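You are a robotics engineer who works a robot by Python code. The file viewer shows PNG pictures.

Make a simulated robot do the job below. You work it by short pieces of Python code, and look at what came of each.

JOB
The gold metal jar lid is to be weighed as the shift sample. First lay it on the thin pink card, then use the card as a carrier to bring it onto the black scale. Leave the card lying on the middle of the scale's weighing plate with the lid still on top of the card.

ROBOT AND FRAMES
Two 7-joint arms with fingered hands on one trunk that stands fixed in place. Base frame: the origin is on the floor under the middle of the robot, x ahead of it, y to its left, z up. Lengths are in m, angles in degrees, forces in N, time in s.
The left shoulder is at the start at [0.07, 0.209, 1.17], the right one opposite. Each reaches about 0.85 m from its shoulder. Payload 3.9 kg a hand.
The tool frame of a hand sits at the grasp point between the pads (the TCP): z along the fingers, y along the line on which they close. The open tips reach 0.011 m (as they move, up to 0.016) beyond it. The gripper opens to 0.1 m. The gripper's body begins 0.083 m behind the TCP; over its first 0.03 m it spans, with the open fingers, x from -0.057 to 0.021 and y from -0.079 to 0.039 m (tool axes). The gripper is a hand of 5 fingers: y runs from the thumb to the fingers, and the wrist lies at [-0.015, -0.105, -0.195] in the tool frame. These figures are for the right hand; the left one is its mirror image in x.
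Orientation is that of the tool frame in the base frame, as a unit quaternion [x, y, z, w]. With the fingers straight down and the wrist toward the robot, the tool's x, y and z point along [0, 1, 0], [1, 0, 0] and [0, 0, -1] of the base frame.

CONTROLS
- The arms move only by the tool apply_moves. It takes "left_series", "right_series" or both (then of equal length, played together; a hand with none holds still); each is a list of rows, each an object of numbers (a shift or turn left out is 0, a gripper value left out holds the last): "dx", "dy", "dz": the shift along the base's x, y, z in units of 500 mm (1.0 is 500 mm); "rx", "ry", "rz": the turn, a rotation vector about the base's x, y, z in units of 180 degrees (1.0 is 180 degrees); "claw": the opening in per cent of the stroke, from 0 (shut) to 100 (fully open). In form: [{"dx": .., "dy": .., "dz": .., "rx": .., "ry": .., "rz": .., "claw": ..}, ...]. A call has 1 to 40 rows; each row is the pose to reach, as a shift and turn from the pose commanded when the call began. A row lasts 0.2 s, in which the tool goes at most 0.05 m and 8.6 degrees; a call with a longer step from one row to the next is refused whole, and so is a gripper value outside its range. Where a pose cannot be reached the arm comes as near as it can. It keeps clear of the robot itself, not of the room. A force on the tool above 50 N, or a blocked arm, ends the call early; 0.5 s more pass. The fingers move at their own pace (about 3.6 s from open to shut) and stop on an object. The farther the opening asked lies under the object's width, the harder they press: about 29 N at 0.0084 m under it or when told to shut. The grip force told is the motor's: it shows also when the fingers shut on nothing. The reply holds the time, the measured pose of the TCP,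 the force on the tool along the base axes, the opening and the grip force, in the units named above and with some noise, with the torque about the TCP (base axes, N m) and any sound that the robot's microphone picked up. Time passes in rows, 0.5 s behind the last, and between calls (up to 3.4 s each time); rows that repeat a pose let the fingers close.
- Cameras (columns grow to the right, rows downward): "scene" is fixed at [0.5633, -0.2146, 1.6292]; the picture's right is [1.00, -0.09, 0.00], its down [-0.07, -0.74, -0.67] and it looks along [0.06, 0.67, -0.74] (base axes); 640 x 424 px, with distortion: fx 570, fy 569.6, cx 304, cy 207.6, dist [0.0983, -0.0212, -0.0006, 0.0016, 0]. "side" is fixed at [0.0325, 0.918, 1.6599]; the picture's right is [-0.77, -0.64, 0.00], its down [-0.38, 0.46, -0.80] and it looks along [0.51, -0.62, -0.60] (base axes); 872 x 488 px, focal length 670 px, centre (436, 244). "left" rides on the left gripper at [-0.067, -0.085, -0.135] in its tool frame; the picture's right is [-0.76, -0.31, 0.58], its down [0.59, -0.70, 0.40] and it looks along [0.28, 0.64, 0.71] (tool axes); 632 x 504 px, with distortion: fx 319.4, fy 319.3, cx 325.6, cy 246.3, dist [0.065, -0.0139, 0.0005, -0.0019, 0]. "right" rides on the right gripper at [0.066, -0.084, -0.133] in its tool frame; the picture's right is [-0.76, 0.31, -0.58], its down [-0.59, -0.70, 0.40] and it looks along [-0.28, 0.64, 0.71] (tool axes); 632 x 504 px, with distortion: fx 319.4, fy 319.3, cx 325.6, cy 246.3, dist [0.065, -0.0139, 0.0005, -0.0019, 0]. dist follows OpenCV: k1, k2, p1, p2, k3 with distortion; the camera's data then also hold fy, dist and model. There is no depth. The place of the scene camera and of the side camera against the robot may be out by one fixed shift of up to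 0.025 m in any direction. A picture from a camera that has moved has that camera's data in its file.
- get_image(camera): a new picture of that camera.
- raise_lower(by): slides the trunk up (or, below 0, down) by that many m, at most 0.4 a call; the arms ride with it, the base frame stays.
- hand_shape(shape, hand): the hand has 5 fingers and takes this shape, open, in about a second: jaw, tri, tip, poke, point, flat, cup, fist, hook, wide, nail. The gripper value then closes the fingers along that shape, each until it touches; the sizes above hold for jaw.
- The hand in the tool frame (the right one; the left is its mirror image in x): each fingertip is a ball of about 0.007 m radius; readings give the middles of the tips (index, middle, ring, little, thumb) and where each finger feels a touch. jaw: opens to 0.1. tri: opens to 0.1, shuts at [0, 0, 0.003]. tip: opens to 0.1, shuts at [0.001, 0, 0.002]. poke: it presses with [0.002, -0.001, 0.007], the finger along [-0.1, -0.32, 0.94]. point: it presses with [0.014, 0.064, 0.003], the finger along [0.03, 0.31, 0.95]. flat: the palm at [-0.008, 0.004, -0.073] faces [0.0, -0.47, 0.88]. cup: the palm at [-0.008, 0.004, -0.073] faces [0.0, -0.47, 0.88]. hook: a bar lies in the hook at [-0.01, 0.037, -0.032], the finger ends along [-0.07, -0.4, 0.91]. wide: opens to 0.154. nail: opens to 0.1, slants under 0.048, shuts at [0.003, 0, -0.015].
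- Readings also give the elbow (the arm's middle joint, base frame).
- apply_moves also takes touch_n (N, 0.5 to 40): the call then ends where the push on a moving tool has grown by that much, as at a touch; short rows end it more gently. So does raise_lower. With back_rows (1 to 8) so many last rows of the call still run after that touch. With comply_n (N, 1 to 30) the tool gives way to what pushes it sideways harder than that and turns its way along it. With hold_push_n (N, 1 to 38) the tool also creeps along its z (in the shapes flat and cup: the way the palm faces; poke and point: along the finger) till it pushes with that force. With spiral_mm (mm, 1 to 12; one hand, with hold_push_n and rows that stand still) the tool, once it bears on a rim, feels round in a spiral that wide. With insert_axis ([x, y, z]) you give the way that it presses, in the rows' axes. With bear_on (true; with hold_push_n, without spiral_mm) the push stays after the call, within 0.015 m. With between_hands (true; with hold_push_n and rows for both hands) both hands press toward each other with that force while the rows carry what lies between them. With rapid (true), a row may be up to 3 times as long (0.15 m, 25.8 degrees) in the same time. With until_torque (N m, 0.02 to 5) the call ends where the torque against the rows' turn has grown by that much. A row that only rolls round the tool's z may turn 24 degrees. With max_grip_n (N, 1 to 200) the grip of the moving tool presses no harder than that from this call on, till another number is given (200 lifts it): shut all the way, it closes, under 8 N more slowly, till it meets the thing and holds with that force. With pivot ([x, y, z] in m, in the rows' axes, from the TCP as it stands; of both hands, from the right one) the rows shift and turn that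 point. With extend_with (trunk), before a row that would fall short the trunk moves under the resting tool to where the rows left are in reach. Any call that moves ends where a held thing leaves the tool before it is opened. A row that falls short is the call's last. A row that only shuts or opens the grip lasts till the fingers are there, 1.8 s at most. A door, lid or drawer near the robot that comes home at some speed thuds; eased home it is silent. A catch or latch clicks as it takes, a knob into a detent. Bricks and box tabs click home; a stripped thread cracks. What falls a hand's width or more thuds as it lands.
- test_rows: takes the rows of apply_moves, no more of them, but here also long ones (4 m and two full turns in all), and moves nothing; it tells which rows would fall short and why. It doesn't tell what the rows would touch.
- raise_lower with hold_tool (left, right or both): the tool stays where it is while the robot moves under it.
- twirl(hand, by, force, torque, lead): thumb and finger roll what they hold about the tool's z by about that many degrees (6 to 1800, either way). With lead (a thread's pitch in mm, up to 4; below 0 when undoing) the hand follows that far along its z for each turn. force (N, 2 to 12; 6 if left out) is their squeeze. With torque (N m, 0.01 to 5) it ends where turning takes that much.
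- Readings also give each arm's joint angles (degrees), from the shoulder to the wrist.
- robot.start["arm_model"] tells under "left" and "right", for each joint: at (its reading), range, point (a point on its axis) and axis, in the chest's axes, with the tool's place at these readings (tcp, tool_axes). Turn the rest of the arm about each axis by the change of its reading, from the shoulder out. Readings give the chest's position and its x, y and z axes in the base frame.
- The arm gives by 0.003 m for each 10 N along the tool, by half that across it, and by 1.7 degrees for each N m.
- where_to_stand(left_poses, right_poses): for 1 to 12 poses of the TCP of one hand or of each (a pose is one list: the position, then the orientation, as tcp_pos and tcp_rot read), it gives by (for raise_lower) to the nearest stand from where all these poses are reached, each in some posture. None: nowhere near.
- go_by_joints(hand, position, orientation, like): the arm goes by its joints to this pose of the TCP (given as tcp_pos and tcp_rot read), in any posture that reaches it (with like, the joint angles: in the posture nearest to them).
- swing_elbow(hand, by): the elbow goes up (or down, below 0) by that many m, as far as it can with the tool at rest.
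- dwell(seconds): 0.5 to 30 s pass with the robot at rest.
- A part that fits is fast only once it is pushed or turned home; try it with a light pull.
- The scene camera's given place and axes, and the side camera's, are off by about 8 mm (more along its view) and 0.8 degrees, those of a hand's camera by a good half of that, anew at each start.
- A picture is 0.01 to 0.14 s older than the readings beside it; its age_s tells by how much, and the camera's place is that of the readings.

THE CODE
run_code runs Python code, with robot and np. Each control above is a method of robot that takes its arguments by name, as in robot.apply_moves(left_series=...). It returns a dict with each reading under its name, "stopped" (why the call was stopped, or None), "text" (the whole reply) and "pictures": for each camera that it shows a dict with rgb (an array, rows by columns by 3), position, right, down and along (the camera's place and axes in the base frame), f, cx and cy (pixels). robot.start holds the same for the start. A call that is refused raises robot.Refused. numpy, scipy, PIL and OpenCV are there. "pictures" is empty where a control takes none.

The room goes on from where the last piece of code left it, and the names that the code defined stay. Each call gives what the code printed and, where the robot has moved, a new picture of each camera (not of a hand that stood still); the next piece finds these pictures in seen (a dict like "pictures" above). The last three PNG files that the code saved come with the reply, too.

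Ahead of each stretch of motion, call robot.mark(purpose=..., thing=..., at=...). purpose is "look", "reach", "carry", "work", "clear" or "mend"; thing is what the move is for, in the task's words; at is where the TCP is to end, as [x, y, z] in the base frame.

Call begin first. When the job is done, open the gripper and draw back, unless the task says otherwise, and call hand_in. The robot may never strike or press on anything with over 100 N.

Request:
begin()

```text
The code runs in /workdir/runs/start0.
clock: 0.0
left_tcp_pos: [0.3779, 0.3585, 1.1644]
left_tcp_rot: [0.529, 0.848, 0.0, 0.0]
left_wrist_force: [0.6, -0.4, -0.2]
left_torque: [0.02, -0.01, 0.02]
left_grip_width: 0.0995
left_gripper_force: 0.1
left_shape: jaw
left_fingertips: [[-0.0055, 0.0555, 0.0012], [0.0107, 0.0568, 0.0039], [0.0279, 0.0575, -0.0001], [0.0425, 0.0542, -0.0217], [-0.0009, -0.0583, 0.0025]]
left_joint angles: [118.5, 98.1, 103.5, 133.7, 35.6, 131.0, -172.5]
left_elbow: [0.0566, 0.4984, 1.1685]
right_tcp_pos: [0.5673, 0.0001, 1.1584]
right_tcp_rot: [0.529, 0.848, 0.0, 0.0]
right_wrist_force: [-0.2, 0.3, 0.3]
right_torque: [0.03, 0.02, -0.01]
right_grip_width: 0.0999
right_gripper_force: 0.1
right_shape: jaw
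right_fingertips: [[0.0057, 0.0542, 0.0002], [-0.0111, 0.057, 0.0049], [-0.0286, 0.057, 0.0002], [-0.0434, 0.053, -0.021], [-0.0001, -0.0582, 0.0034]]
right_joint angles: [159.9, 5.4, 28.9, 93.4, -9.2, -40.5, 18.2]
right_elbow: [0.1959, -0.2201, 1.4311]
trunk travel left (down, up): [-0.812, 0.028]
chest position: [-0.0009, -0.0003, 1.1705]
chest axes: [[1.0, 0.0, 0.0], [0.0, 1.0, 0.0], [0.0, 0.0, 1.0]]
at 0 s; pictures: scene, right, left, side
```

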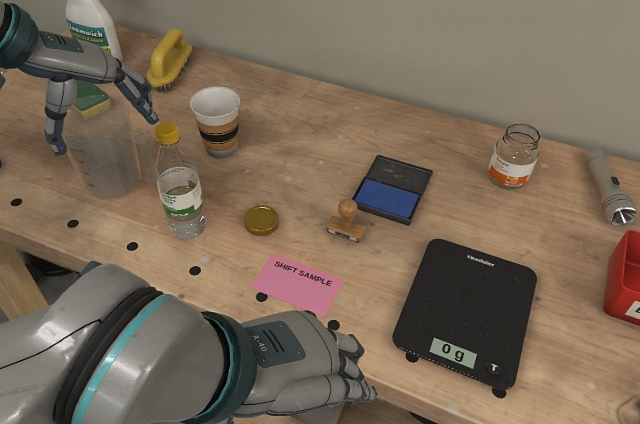

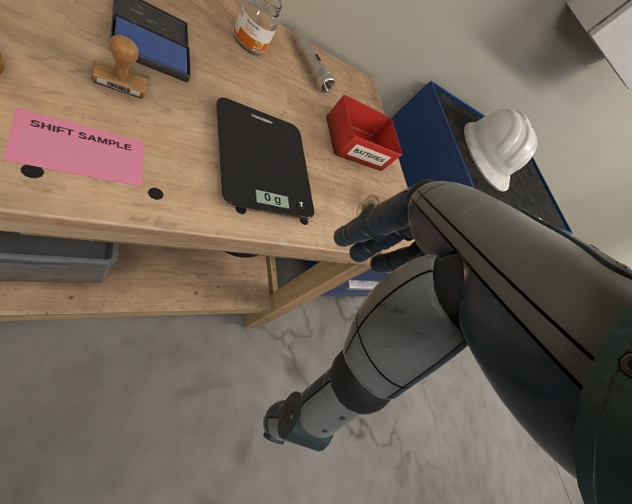

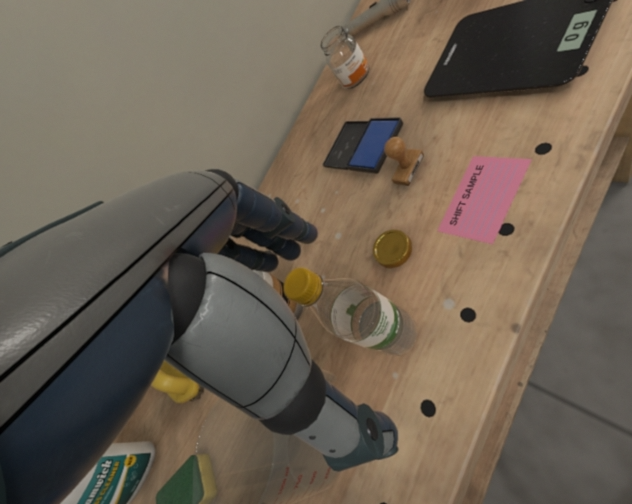

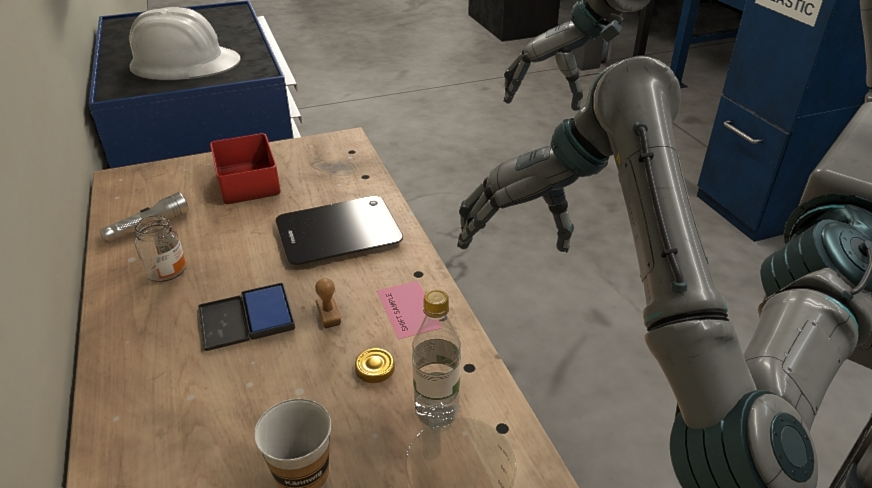

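```python
import cv2, json
from PIL import Image
from scipy.spatial.transform import Rotation as R
S=robot.start
print(S.keys())
for k,v in S.items():
    if k not in('pictures',): print(k, v if k!='text' else '')
for c,p in S['pictures'].items():
    print(c,{k:(v if k!='rgb' else v.shape) for k,v in p.items()})
    Image.fromarray(p['rgb']).save(f'start_{c}_raw.png')
def up(p,name,box=None,s=2):
    im=Image.fromarray(p['rgb'] if isinstance(p,dict) else p)
    if box: im=im.crop(box)
    im=im.resize((int(im.width*s),int(im.height*s)),Image.LANCZOS); im.save(name)
up(S['pictures']['scene'],'a.png');up(S['pictures']['side'],'b.png');up(S['pictures']['right'],'c.png')
print([m for m in dir(robot) if not m.startswith('_')])
```

```text
dict_keys(['stopped', 'text', 'clock', 'left_tcp_pos', 'left_tcp_rot', 'left_wrist_force', 'left_torque', 'left_grip_width', 'left_gripper_force', 'left_shape', 'left_fingertips', 'left_joint angles', 'left_elbow', 'right_tcp_pos', 'right_tcp_rot', 'right_wrist_force', 'right_torque', 'right_grip_width', 'right_gripper_force', 'right_shape', 'right_fingertips', 'right_joint angles', 'right_elbow', 'trunk travel left (down, up)', 'chest position', 'chest axes', 'pictures', 'arm_model'])
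stopped None
text 
clock 0.0
left_tcp_pos [0.3779, 0.3585, 1.1644]
left_tcp_rot [0.529, 0.848, 0.0, 0.0]
left_wrist_force [0.6, -0.4, -0.2]
left_torque [0.02, -0.01, 0.02]
left_grip_width 0.0995
left_gripper_force 0.1
left_shape jaw
left_fingertips [[-0.0055, 0.0555, 0.0012], [0.0107, 0.0568, 0.0039], [0.0279, 0.0575, -0.0001], [0.0425, 0.0542, -0.0217], [-0.0009, -0.0583, 0.0025]]
left_joint angles [118.5, 98.1, 103.5, 133.7, 35.6, 131.0, -172.5]
left_elbow [0.0566, 0.4984, 1.1685]
right_tcp_pos [0.5673, 0.0001, 1.1584]
right_tcp_rot [0.529, 0.848, 0.0, 0.0]
right_wrist_force [-0.2, 0.3, 0.3]
right_torque [0.03, 0.02, -0.01]
right_grip_width 0.0999
right_gripper_force 0.1
right_shape jaw
right_fingertips [[0.0057, 0.0542, 0.0002], [-0.0111, 0.057, 0.0049], [-0.0286, 0.057, 0.0002], [-0.0434, 0.053, -0.021], [-0.0001, -0.0582, 0.0034]]
right_joint angles [159.9, 5.4, 28.9, 93.4, -9.2, -40.5, 18.2]
right_elbow [0.1959, -0.2201, 1.4311]
trunk travel left (down, up) [-0.812, 0.028]
chest position [-0.0009, -0.0003, 1.1705]
chest axes [[1.0, 0.0, 0.0], [0.0, 1.0, 0.0], [0.0, 0.0, 1.0]]
arm_model {'left': {'at': [118.46, 98.11, 103.46, 133.69, 35.61, 130.98, -172.46], 'range': [[-66.0, 170.0], [-23.0, 147.0], [-147.0, 147.0], [2.0, 144.0], [-164.0, 164.0], [-164.0, 164.0], [-172.0, 172.0]], 'point': [[0.07, 0.1395, 0.0], [0.07, 0.2087, 0.0], [0.0593, 0.2943, -0.0058], [0.0561, 0.4981, 0.0003], [0.135, 0.4591, 0.0692], [0.2765, 0.3252, 0.1897], [0.3062, 0.3398, 0.1458]], 'axis': [[0.0, -1.0, 0.0], [-0.4766, 0.0, 0.8791], [0.1241, -0.99, 0.0673], [0.6661, 0.0329, -0.7452], [-0.6176, 0.5846, -0.5262], [-0.5669, 0.678, 0.4679], [-0.5403, -0.2652, 0.7986]], 'slides': [False, False, False, False, False, False, False], 'tcp': [0.3776, 0.3581, -0.0052], 'tool_axes': [[-0.4405, 0.8978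, 0.0001], [0.8978, 0.4405, 0.0001], [0.0001, 0.0002, -1.0]]}, 'right': {'at': [159.87, 5.36, 28.9, 93.36, -9.22, -40.55, 18.16], 'range': [[-66.0, 170.0], [-23.0, 147.0], [-147.0, 147.0], [2.0, 144.0], [-164.0, 164.0], [-164.0, 164.0], [-172.0, 172.0]], 'point': [[0.07, -0.1395, 0.0], [0.07, -0.2087, 0.0], [0.0996, -0.2168, 0.0808], [0.1936, -0.2214, 0.2617], [0.2931, -0.1709, 0.2551], [0.4801, -0.0597, 0.1834], [0.5098, -0.0451, 0.1395]], 'axis': [[0.0, -1.0, 0.0], [0.9389, 0.0, -0.3441], [0.3426, -0.0934, 0.9348], [-0.4256, 0.8716, 0.2431], [0.816, 0.4858, -0.3132], [0.8262, -0.5111, -0.237], [0.5404, 0.2653, -0.7985]], 'slides': [False, False, False, False, False, False, False], 'tcp': [0.5679, 0.0002, -0.0115], 'tool_axes': [[-0.4406, 0.8977, 0.0001], [0.8977, 0.4406, 0.0002], [0.0001, 0.0002, -1.0]]}}
scene {'position': array([ 0.5633, -0.2146,  1.6292]), 'right': array([ 0.996 , -0.0898,  0.    ]), 'down': array([-0.0666, -0.7388, -0.6706]), 'along': array([ 0.0602,  0.6679, -0.7418]), 'f': 570.0, 'cx': 304.0, 'cy': 207.6, 'fy': 569.6, 'dist': array([ 0.0983, -0.0212, -0.0006,  0.0016,  0.    ]), 'model': 'radial', 'age_s': 0.131, 'rgb': (424, 640, 3)}
right {'position': array([0.4657, 0.0228, 1.2907]), 'right': array([ 0.6084, -0.5453,  0.5767]), 'down': array([-0.3732, -0.8378, -0.3984]), 'along': array([ 0.7003,  0.0271, -0.7133]), 'f': 319.4, 'cx': 325.6, 'cy': 246.3, 'fy': 319.3, 'dist': array([ 0.065 , -0.0139,  0.0005, -0.0019,  0.    ]), 'model': 'radial', 'age_s': 0.128, 'rgb': (504, 632, 3)}
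left {'position': array([0.3311, 0.2597, 1.2997]), 'right': array([ 0.0558, -0.8144, -0.5776]), 'down': array([-0.891 ,  0.2205, -0.3971]), 'along': array([ 0.4507,  0.5368, -0.7133]), 'f': 319.4, 'cx': 325.6, 'cy': 246.3, 'fy': 319.3, 'dist': array([ 0.065 , -0.0139,  0.0005, -0.0019,  0.    ]), 'model': 'radial', 'age_s': 0.132, 'rgb': (504, 632, 3)}
side {'position': array([0.0325, 0.918 , 1.6599]), 'right': array([-0.7681, -0.6404,  0.    ]), 'down': array([-0.3813,  0.4573, -0.8034]), 'along': array([ 0.5145, -0.6171, -0.5954]), 'f': 670.4, 'cx': 436.0, 'cy': 244.0, 'age_s': 0.127, 'rgb': (488, 872, 3)}
['Refused', 'start']
at 0 s; pictures: a.png, b.png, c.png
```

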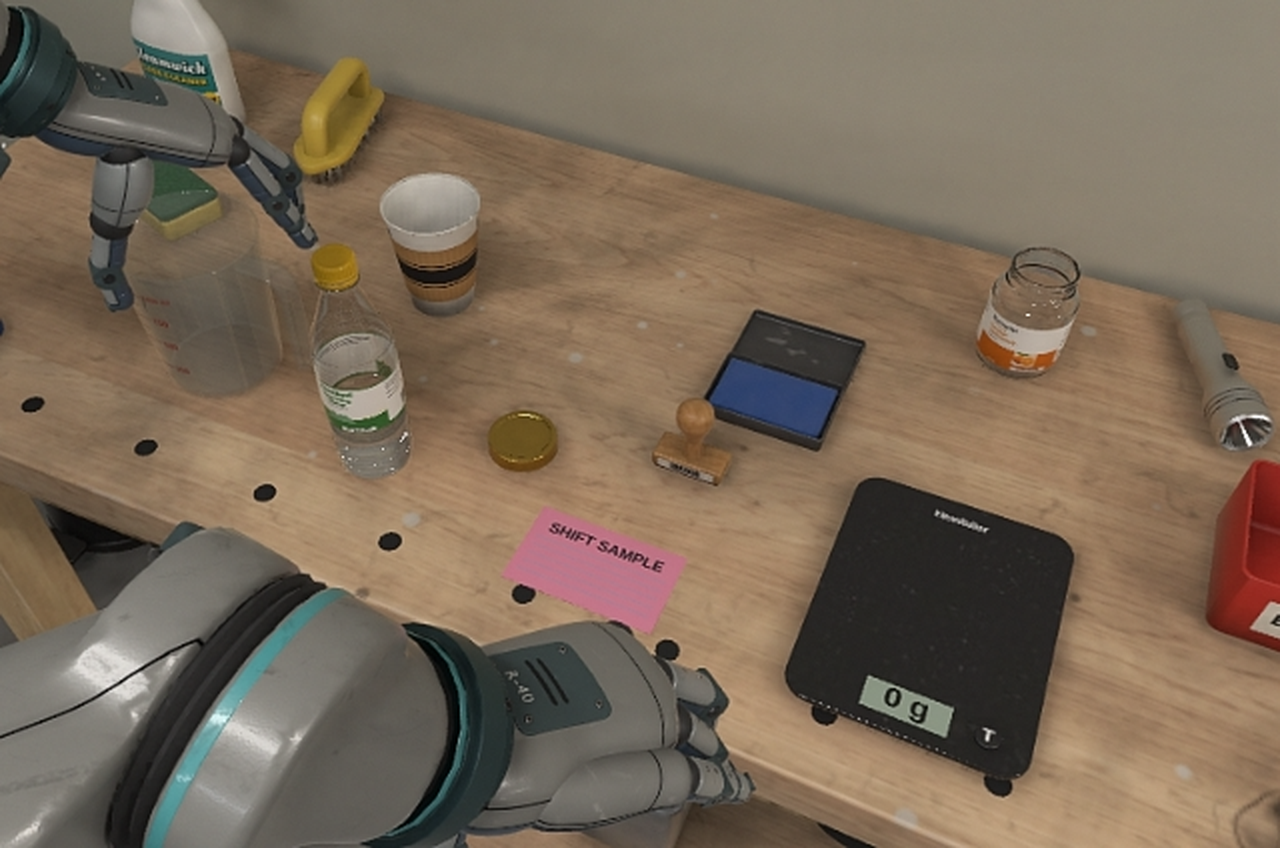

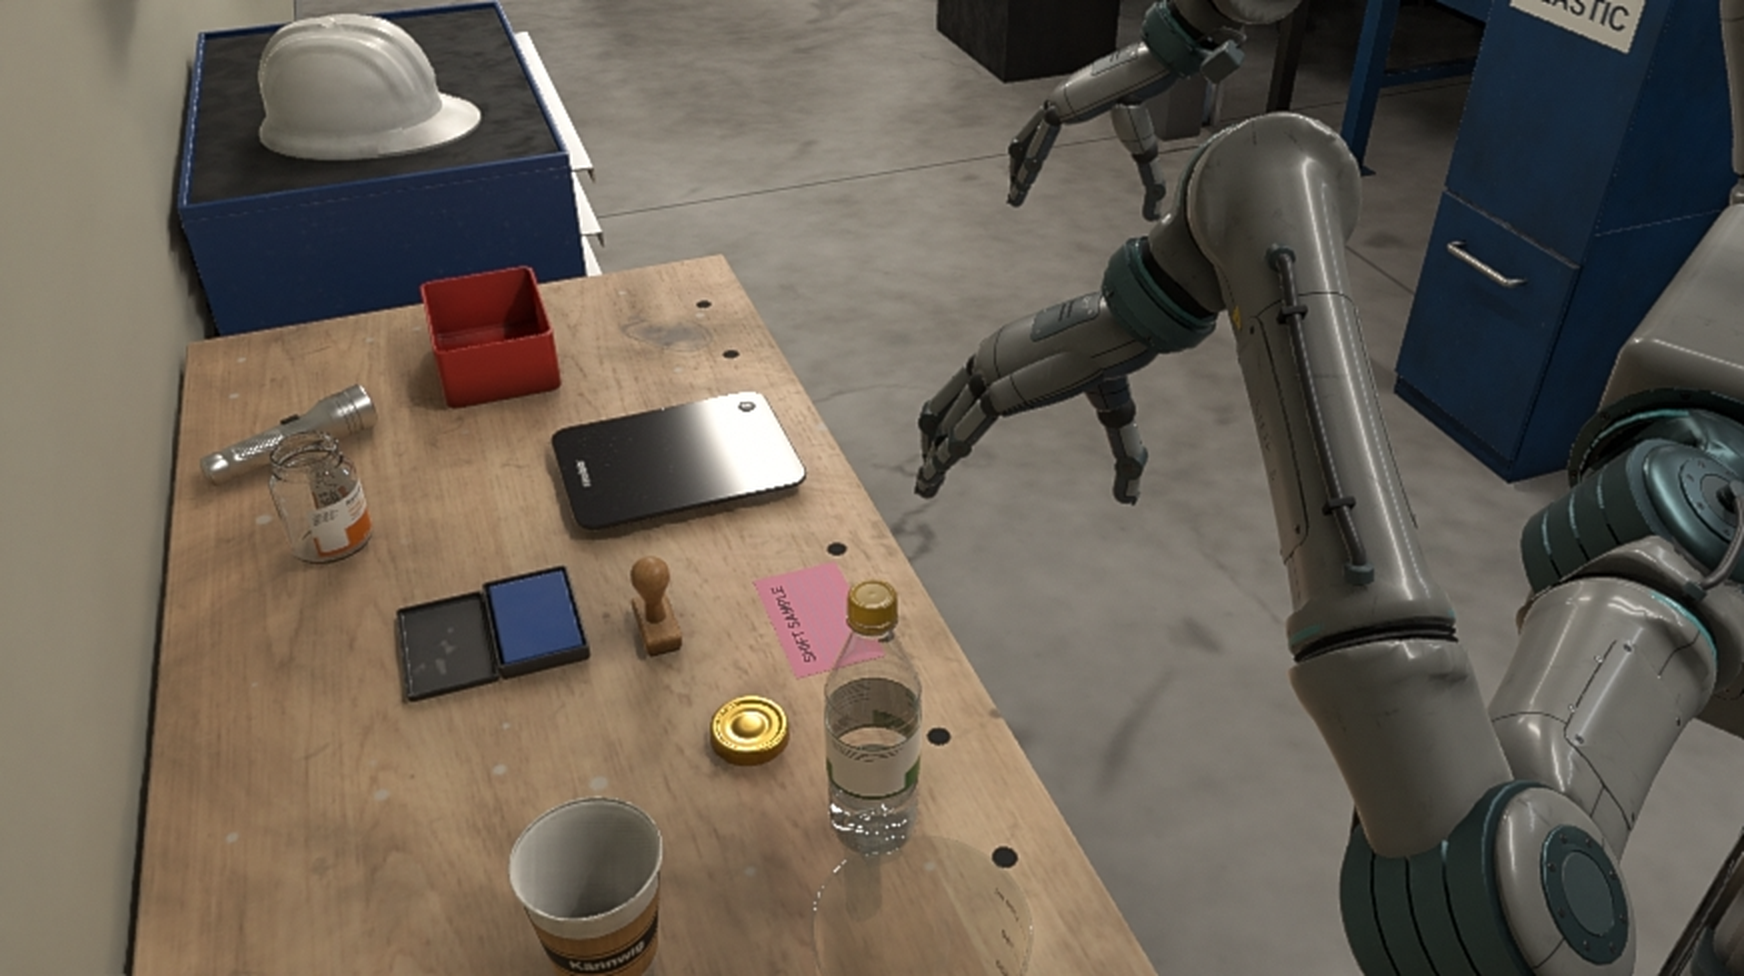

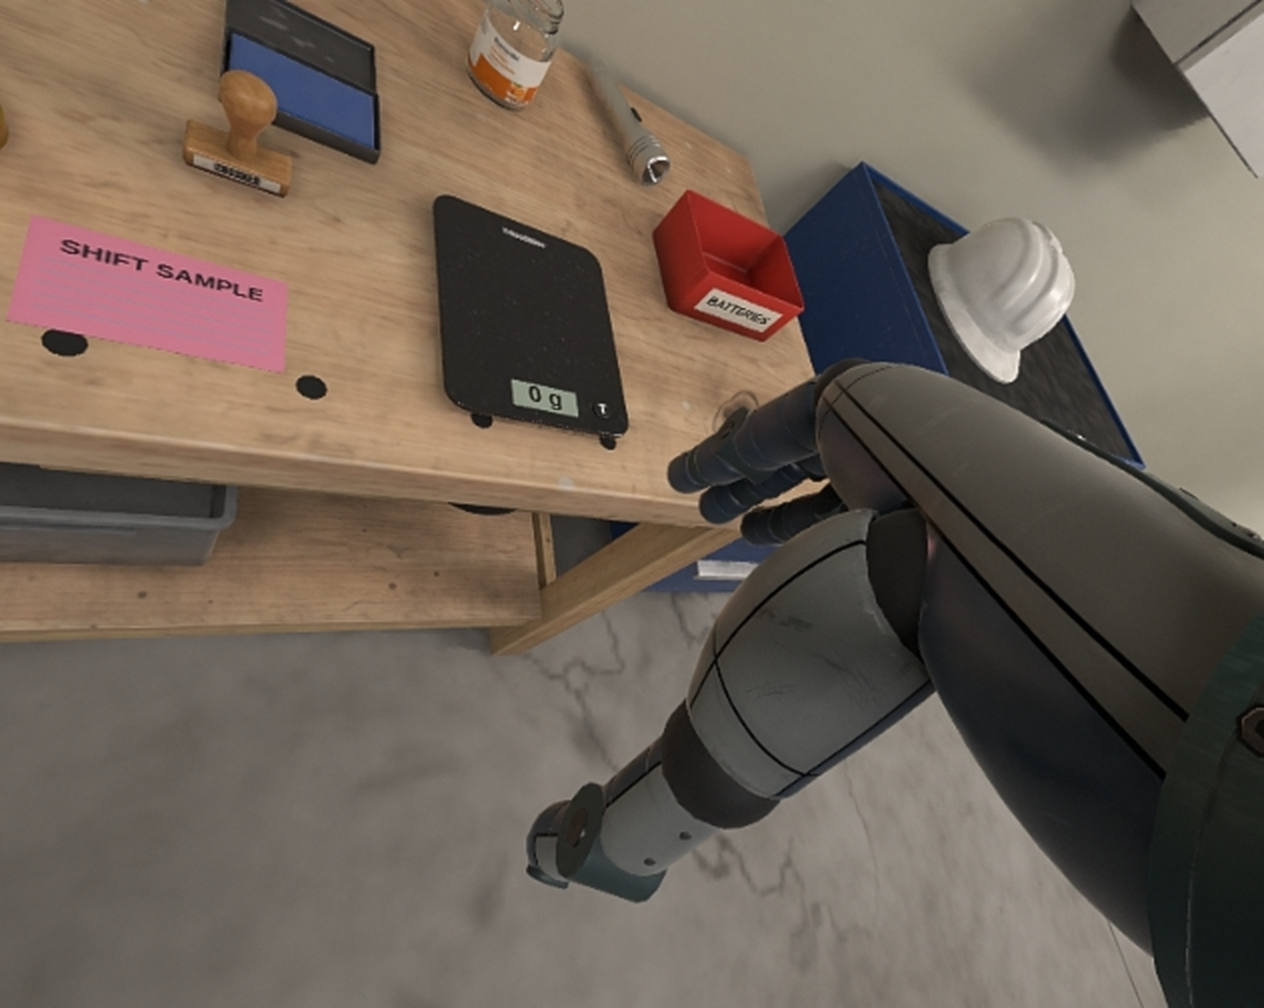

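```python
P0=S['pictures']
def grid(p,name,box,s):
    from PIL import ImageDraw
    im=Image.fromarray(p['rgb']).crop(box); im=im.resize((int(im.width*s),int(im.height*s)),Image.BICUBIC)
    d=ImageDraw.Draw(im)
    for x in range((box[0]//20+1)*20,box[2],20):
        X=(x+0.5-box[0])*s; d.line([(X,0),(X,8)],fill=(255,255,0)); d.text((X+2,8),str(x),fill=(255,255,0))
    for y in range((box[1]//20+1)*20,box[3],20):
        Y=(y+0.5-box[1])*s; d.line([(0,Y),(8,Y)],fill=(255,255,0)); d.text((10,Y-5),str(y),fill=(255,255,0))
    im.save(name)
grid(P0['scene'],'a.png',(160,140,560,420),4)
grid(P0['side'],'b.png',(180,170,530,450),4)
grid(P0['left'],'c.png',(300,0,632,340),4)
```

```text
at 0 s; pictures: a.png, b.png, c.png
```

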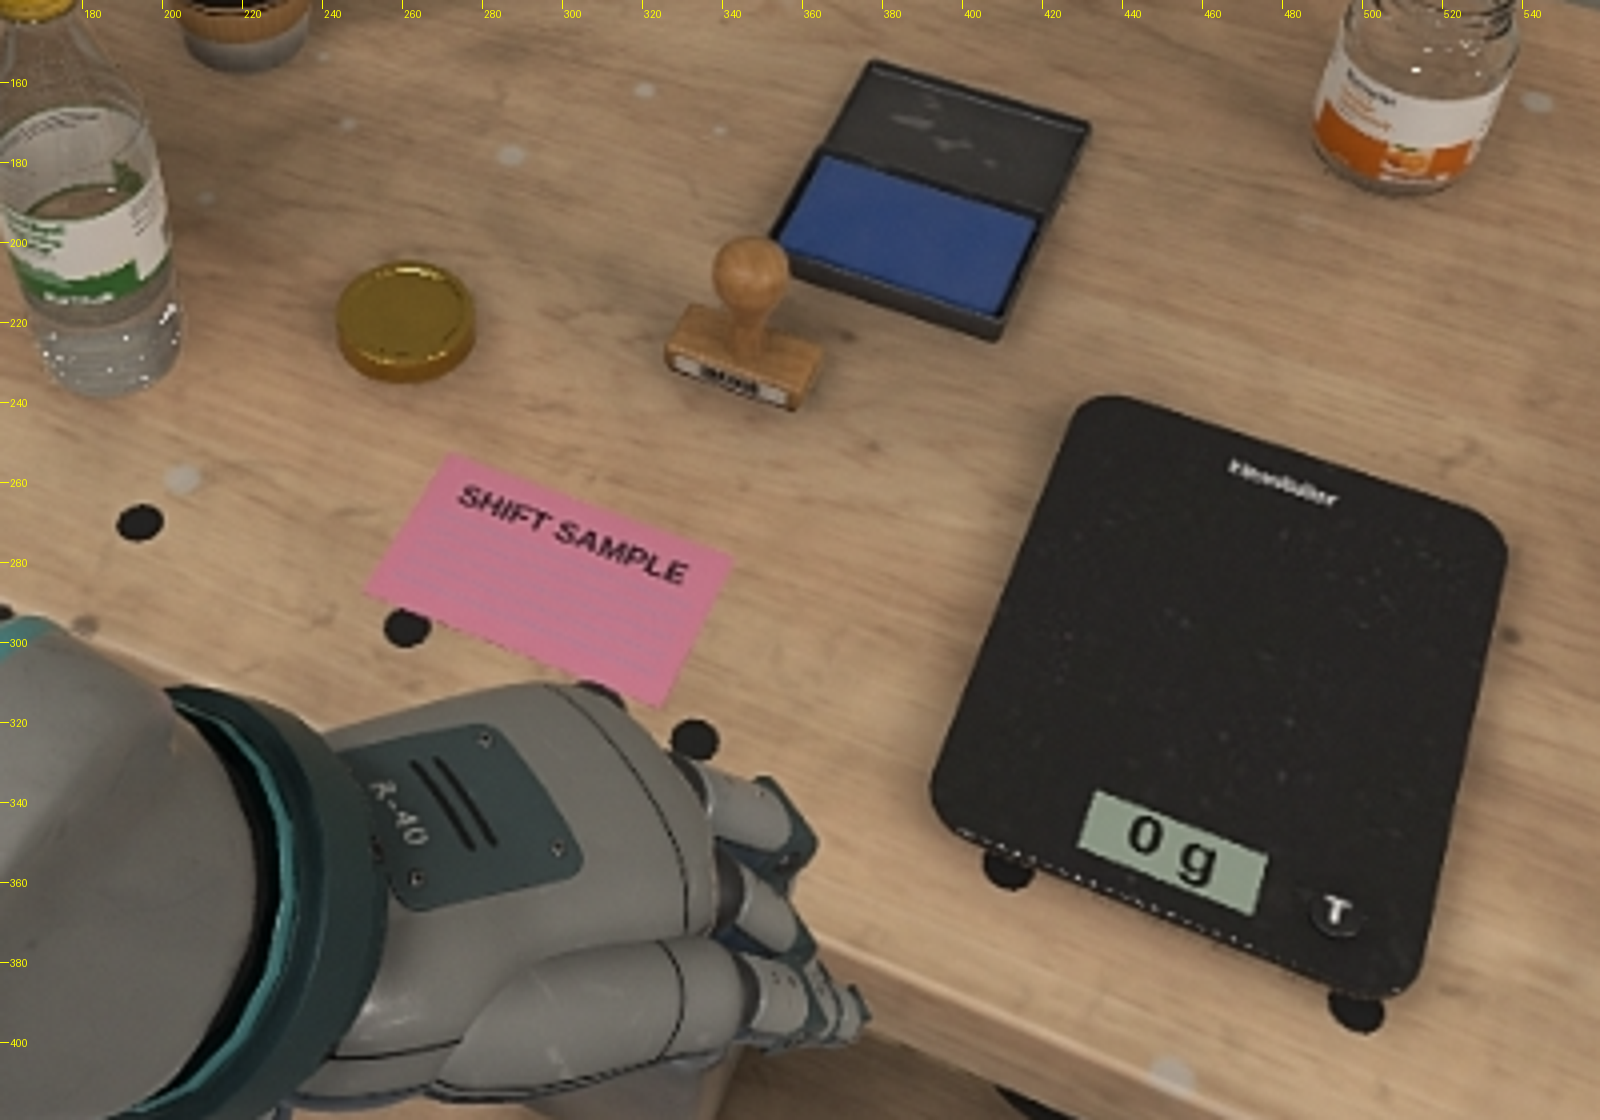

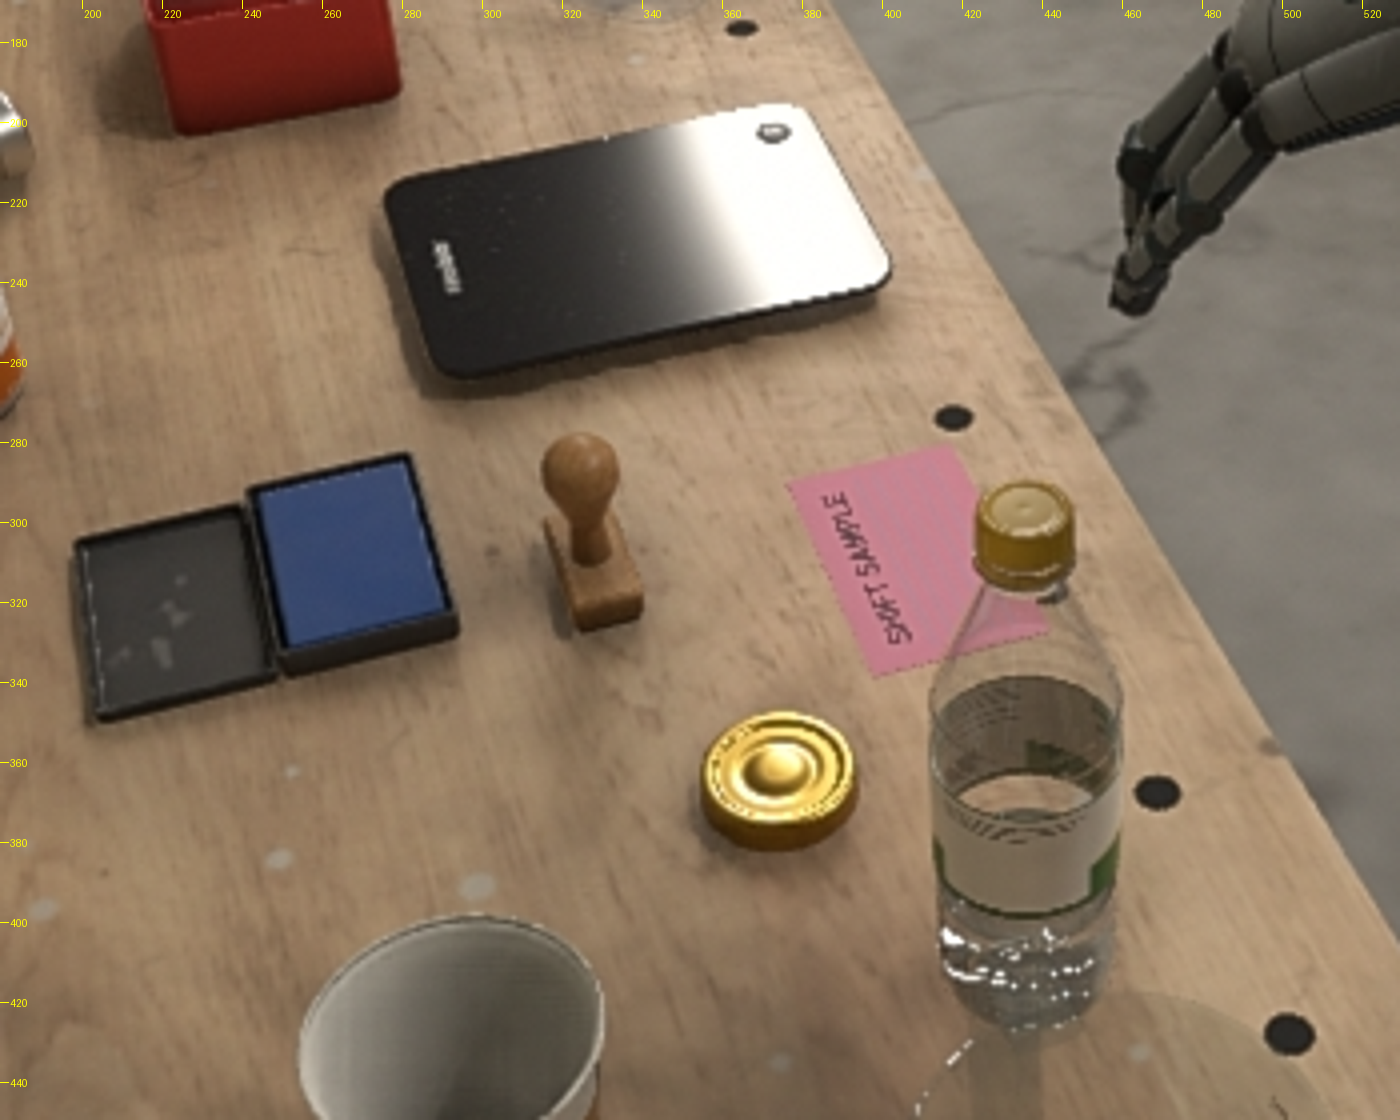

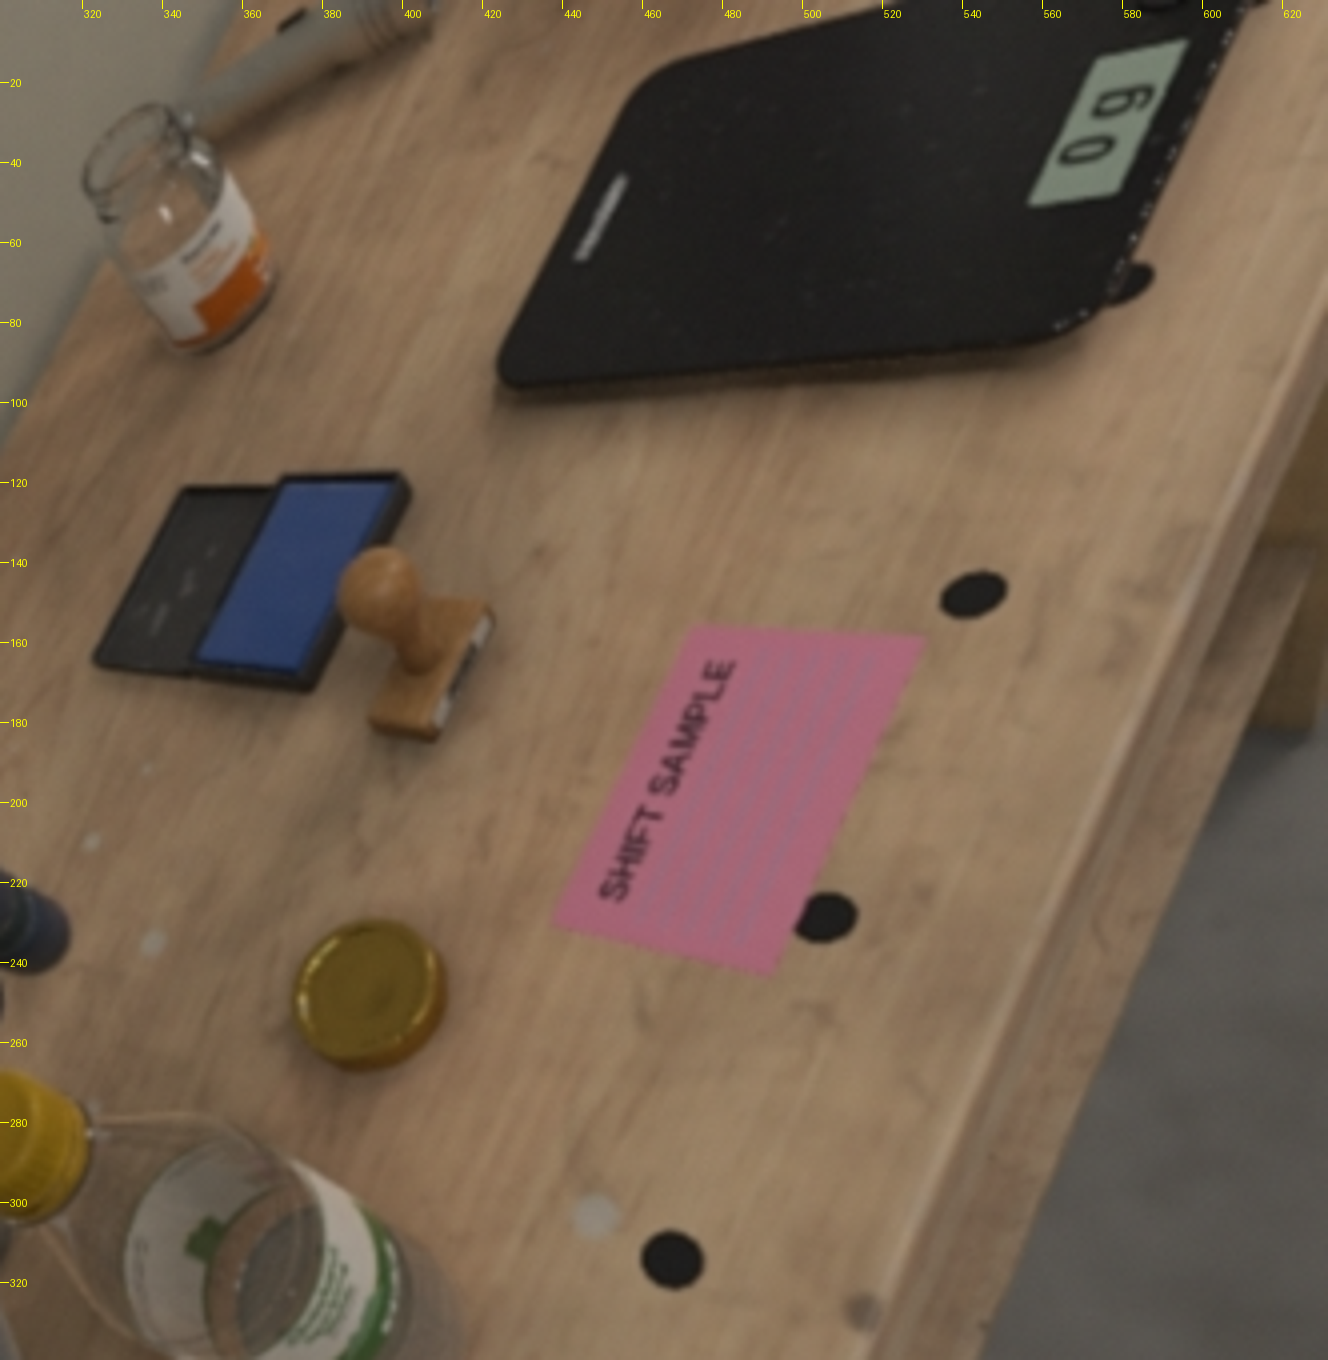

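```python
from scipy.optimize import least_squares
def cam_of(p,corr=None):
    Rm=np.array([p['right'],p['down'],p['along']],float).T
    U,_,Vt=np.linalg.svd(Rm); Rm=U@Vt
    pos=np.array(p['position'],float)
    if corr is not None:
        pos=pos+Rm@corr[:3]; Rm=Rm@R.from_rotvec(corr[3:]).as_matrix()
    K=np.array([[p['f'],0,p['cx']],[0,p.get('fy',p['f']),p['cy']],[0,0,1.]])
    d=np.array(p.get('dist',np.zeros(5)),float)
    return pos,Rm,K,d
def proj(p,X,corr=None):
    pos,Rm,K,d=cam_of(p,corr)
    Y=(np.atleast_2d(X)-pos)@Rm
    x=Y[:,0]/Y[:,2];y=Y[:,1]/Y[:,2];r2=x*x+y*y
    k=1+d[0]*r2+d[1]*r2**2+d[4]*r2**3
    xd=x*k+2*d[2]*x*y+d[3]*(r2+2*x*x); yd=y*k+d[2]*(r2+2*y*y)+2*d[3]*x*y
    return np.squeeze(np.c_[K[0,0]*xd+K[0,2],K[1,1]*yd+K[1,2]])
def ray(p,uv,corr=None):
    pos,Rm,K,d=cam_of(p,corr)
    n=cv2.undistortPointsIter(np.array([[uv]],float),K,d,None,None,(3,100,1e-9))[0,0]
    v=Rm@np.array([n[0],n[1],1]); return pos,v/np.linalg.norm(v)
def onz(p,uv,z,corr=None):
    o,v=ray(p,uv,corr); return o+v*(z-o[2])/v[2]
def tri(rays):
    A=np.zeros((3,3));b=np.zeros(3)
    for o,v in rays:
        M=np.eye(3)-np.outer(v,v);A+=M;b+=M@o
    return np.linalg.solve(A,b)
def cv_(box,s,d): return {k:(box[0]+v[0]/s-0.5,box[1]+v[1]/s-0.5) for k,v in d.items()}
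obs={}
obs['scene']=cv_((160,140),4,dict(cTL=(449,452),cTR=(736,556),cBR=(661,711),cBL=(362,592),hA=(694,739),hB=(407,627),hC=(140,522),w1=(182,480),w2=(511,155),w3=(645,90),dTL=(1096,790),dTR=(1269,854),dBR=(1253,915),dBL=(1077,847),T=(1337,909),lid=(405,312),knob=(751,273),knot=(86,624)))
obs['scene'].update(cv_((0,0),2,dict(hD=(265,493),cap=(334,257),w5=(1184,772))))
obs['side']=cv_((180,170),4,dict(cTL=(876,678),cTR=(786,485),cBR=(951,443),hA=(953,417),hC=(1157,792),hD=(1289,1034),w2=(477,886),w3=(278,860),T=(773,130),lid=(779,768),knob=(580,470),knot=(1270,746),cap=(1025,507),w5=(637,60)))
obs['left']=cv_((300,0),4,dict(cTL=(551,925),cTR=(692,625),cBR=(928,636),cBL=(773,975),hA=(973,594),hB=(826,917),hC=(672,1259),w1=(595,1216),w2=(152,944),w3=(91,842),dTL=(1027,207),dTR=(1098,58),dBR=(1190,39),dBL=(1118,192),lid=(366,988),knob=(379,592),knot=(862,1311)))
obs['left']['hD']=(428,408)
obs['right']=cv_((0,0),2,dict(cTL=(32,215),cTR=(288,283),cBR=(283,373),cBL=(6,320),hA=(311,387),hB=(64,343),dTL=(511,379),dTR=(575,392),dBR=(578,417),dBL=(513,404),T=(603,409),knob=(248,98),w5=(685,407)))
names=sorted({k for c in obs for k in obs[c]})
for n in names:
    cs=[c for c in obs if n in obs[c]]
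    X=tri([ray(P0[c],obs[c][n]) for c in cs])
    print(n,X.round(4),{c:(proj(P0[c],X)-obs[c][n]).round(1).tolist() for c in cs})
```

```text
T [0.8513 0.1226 0.9144] {'scene': [3.1, -0.8], 'side': [4.2, 3.9], 'right': [2.8, -3.6]}
cBL [0.5342 0.3024 0.8754] {'scene': [6.3, -0.6], 'left': [5.0, 0.7], 'right': [-13.7, -3.6]}
cBR [0.6411 0.2337 0.8902] {'scene': [4.3, -2.9], 'side': [2.3, 4.9], 'left': [9.7, -5.8], 'right': [-4.5, -4.9]}
cTL [0.5707 0.3609 0.8883] {'scene': [5.2, -1.5], 'side': [2.3, 4.3], 'left': [7.3, -4.1], 'right': [-12.7, -8.6]}
cTR [0.6791 0.2995 0.8887] {'scene': [4.5, -1.7], 'side': [2.5, 4.8], 'left': [7.5, -4.5], 'right': [-5.2, -6.6]}
cap [0.4326 0.4283 1.1068] {'scene': [4.3, -2.6], 'side': [5.3, 2.1]}
dBL [0.7769 0.1603 0.8967] {'scene': [3.3, -0.9], 'left': [6.1, 0.0], 'right': [-2.5, -2.7]}
dBR [0.8291 0.1307 0.8965] {'scene': [2.7, -0.6], 'left': [5.8, 0.2], 'right': [-1.6, -2.7]}
dTL [0.7894 0.1814 0.8962] {'scene': [3.5, -0.6], 'left': [6.1, -0.0], 'right': [-2.9, -3.2]}
dTR [0.8412 0.152  0.8971] {'scene': [2.8, -0.6], 'left': [5.5, 0.2], 'right': [-1.8, -2.8]}
hA [0.6515 0.22   0.8908] {'scene': [4.2, -2.6], 'side': [2.5, 5.0], 'left': [9.7, -6.2], 'right': [-4.0, -5.0]}
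hB [0.5506 0.2844 0.8753] {'scene': [6.0, -0.5], 'left': [5.3, 0.7], 'right': [-11.9, -3.5]}
hC [0.4432 0.3398 0.895 ] {'scene': [2.8, -5.3], 'side': [3.1, 3.3], 'left': [6.0, -1.5]}
hD [0.3407 0.398  0.894 ] {'scene': [3.2, -4.7], 'side': [3.2, 2.4], 'left': [5.7, 0.5]}
knob [0.6967 0.3948 0.9475] {'scene': [5.2, -1.4], 'side': [3.7, 6.1], 'left': [6.3, -4.1], 'right': [-6.6, -11.1]}
knot [0.4245 0.2937 0.8952] {'scene': [2.7, -5.5], 'side': [2.5, 3.4], 'left': [8.2, -1.4]}
lid [0.5522 0.4304 0.9063] {'scene': [2.6, -4.6], 'side': [4.5, 4.0], 'left': [2.8, -2.3]}
w1 [0.457  0.366  0.8807] {'scene': [2.6, -3.1], 'left': [4.3, 3.5]}
w2 [0.6049 0.5355 0.8933] {'scene': [2.7, -5.1], 'side': [5.0, 4.3], 'left': [2.6, -1.6]}
w3 [0.6714 0.5745 0.8925] {'scene': [2.7, -5.2], 'side': [5.1, 4.5], 'left': [2.2, -1.3]}
w5 [0.9786 0.0981 0.8911] {'scene': [2.9, -0.3], 'side': [4.1, 5.0], 'right': [3.6, -3.9]}
at 0 s; pictures: none, as the robot has not moved
```

```python
from PIL import ImageDraw
def tips_world(r,h):
    return np.array(r[h+'_tcp_pos'])+R.from_quat(r[h+'_tcp_rot']).apply(np.array(r[h+'_fingertips']))
def overlay(p,name,box,s,pts=None,corr=None,rad=None,lines=None):
    im=Image.fromarray(p['rgb']).crop(box); im=im.resize((int(im.width*s),int(im.height*s)),Image.BICUBIC)
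    d=ImageDraw.Draw(im)
    f=lambda uv:((uv[0]+0.5-box[0])*s,(uv[1]+0.5-box[1])*s)
    if pts is not None:
        for X in pts:
            u=f(proj(p,X,corr)); 
            dist=np.linalg.norm(X-cam_of(p,corr)[0])
            r_=rad*p['f']/dist*s if rad else 4
            d.ellipse([u[0]-r_,u[1]-r_,u[0]+r_,u[1]+r_],outline=(0,255,0)); d.ellipse([u[0]-1,u[1]-1,u[0]+1,u[1]+1],fill=(255,0,0))
    if lines:
        for L in lines:
            d.line([f(proj(p,X,corr)) for X in L],fill=(0,255,255))
    im.save(name); return im
TL=tips_world(S,'left');TR=tips_world(S,'right')
a=overlay(P0['right'],'a.png',(240,180,460,470),3,TR,rad=0.007)
b=overlay(P0['left'],'b.png',(200,180,420,480),3,TL,rad=0.007)
im=Image.new('RGB',(1320,900));im.paste(a,(0,0));im.paste(b,(660,0));im.save('a.png')
overlay(P0['side'],'b.png',(440,40,620,280),5,np.r_[TL,TR],rad=0.007)
a=overlay(P0['scene'],'c.png',(20,50,180,180),5,np.r_[TL,TR],rad=0.007)
b=overlay(P0['scene'],'c.png',(280,300,400,424),5,np.r_[TL,TR],rad=0.007)
im=Image.new('RGB',(1400,650));im.paste(a,(0,0));im.paste(b,(800,0));im.save('c.png')
```

```text
at 0 s; pictures: a.png, b.png, c.png
```

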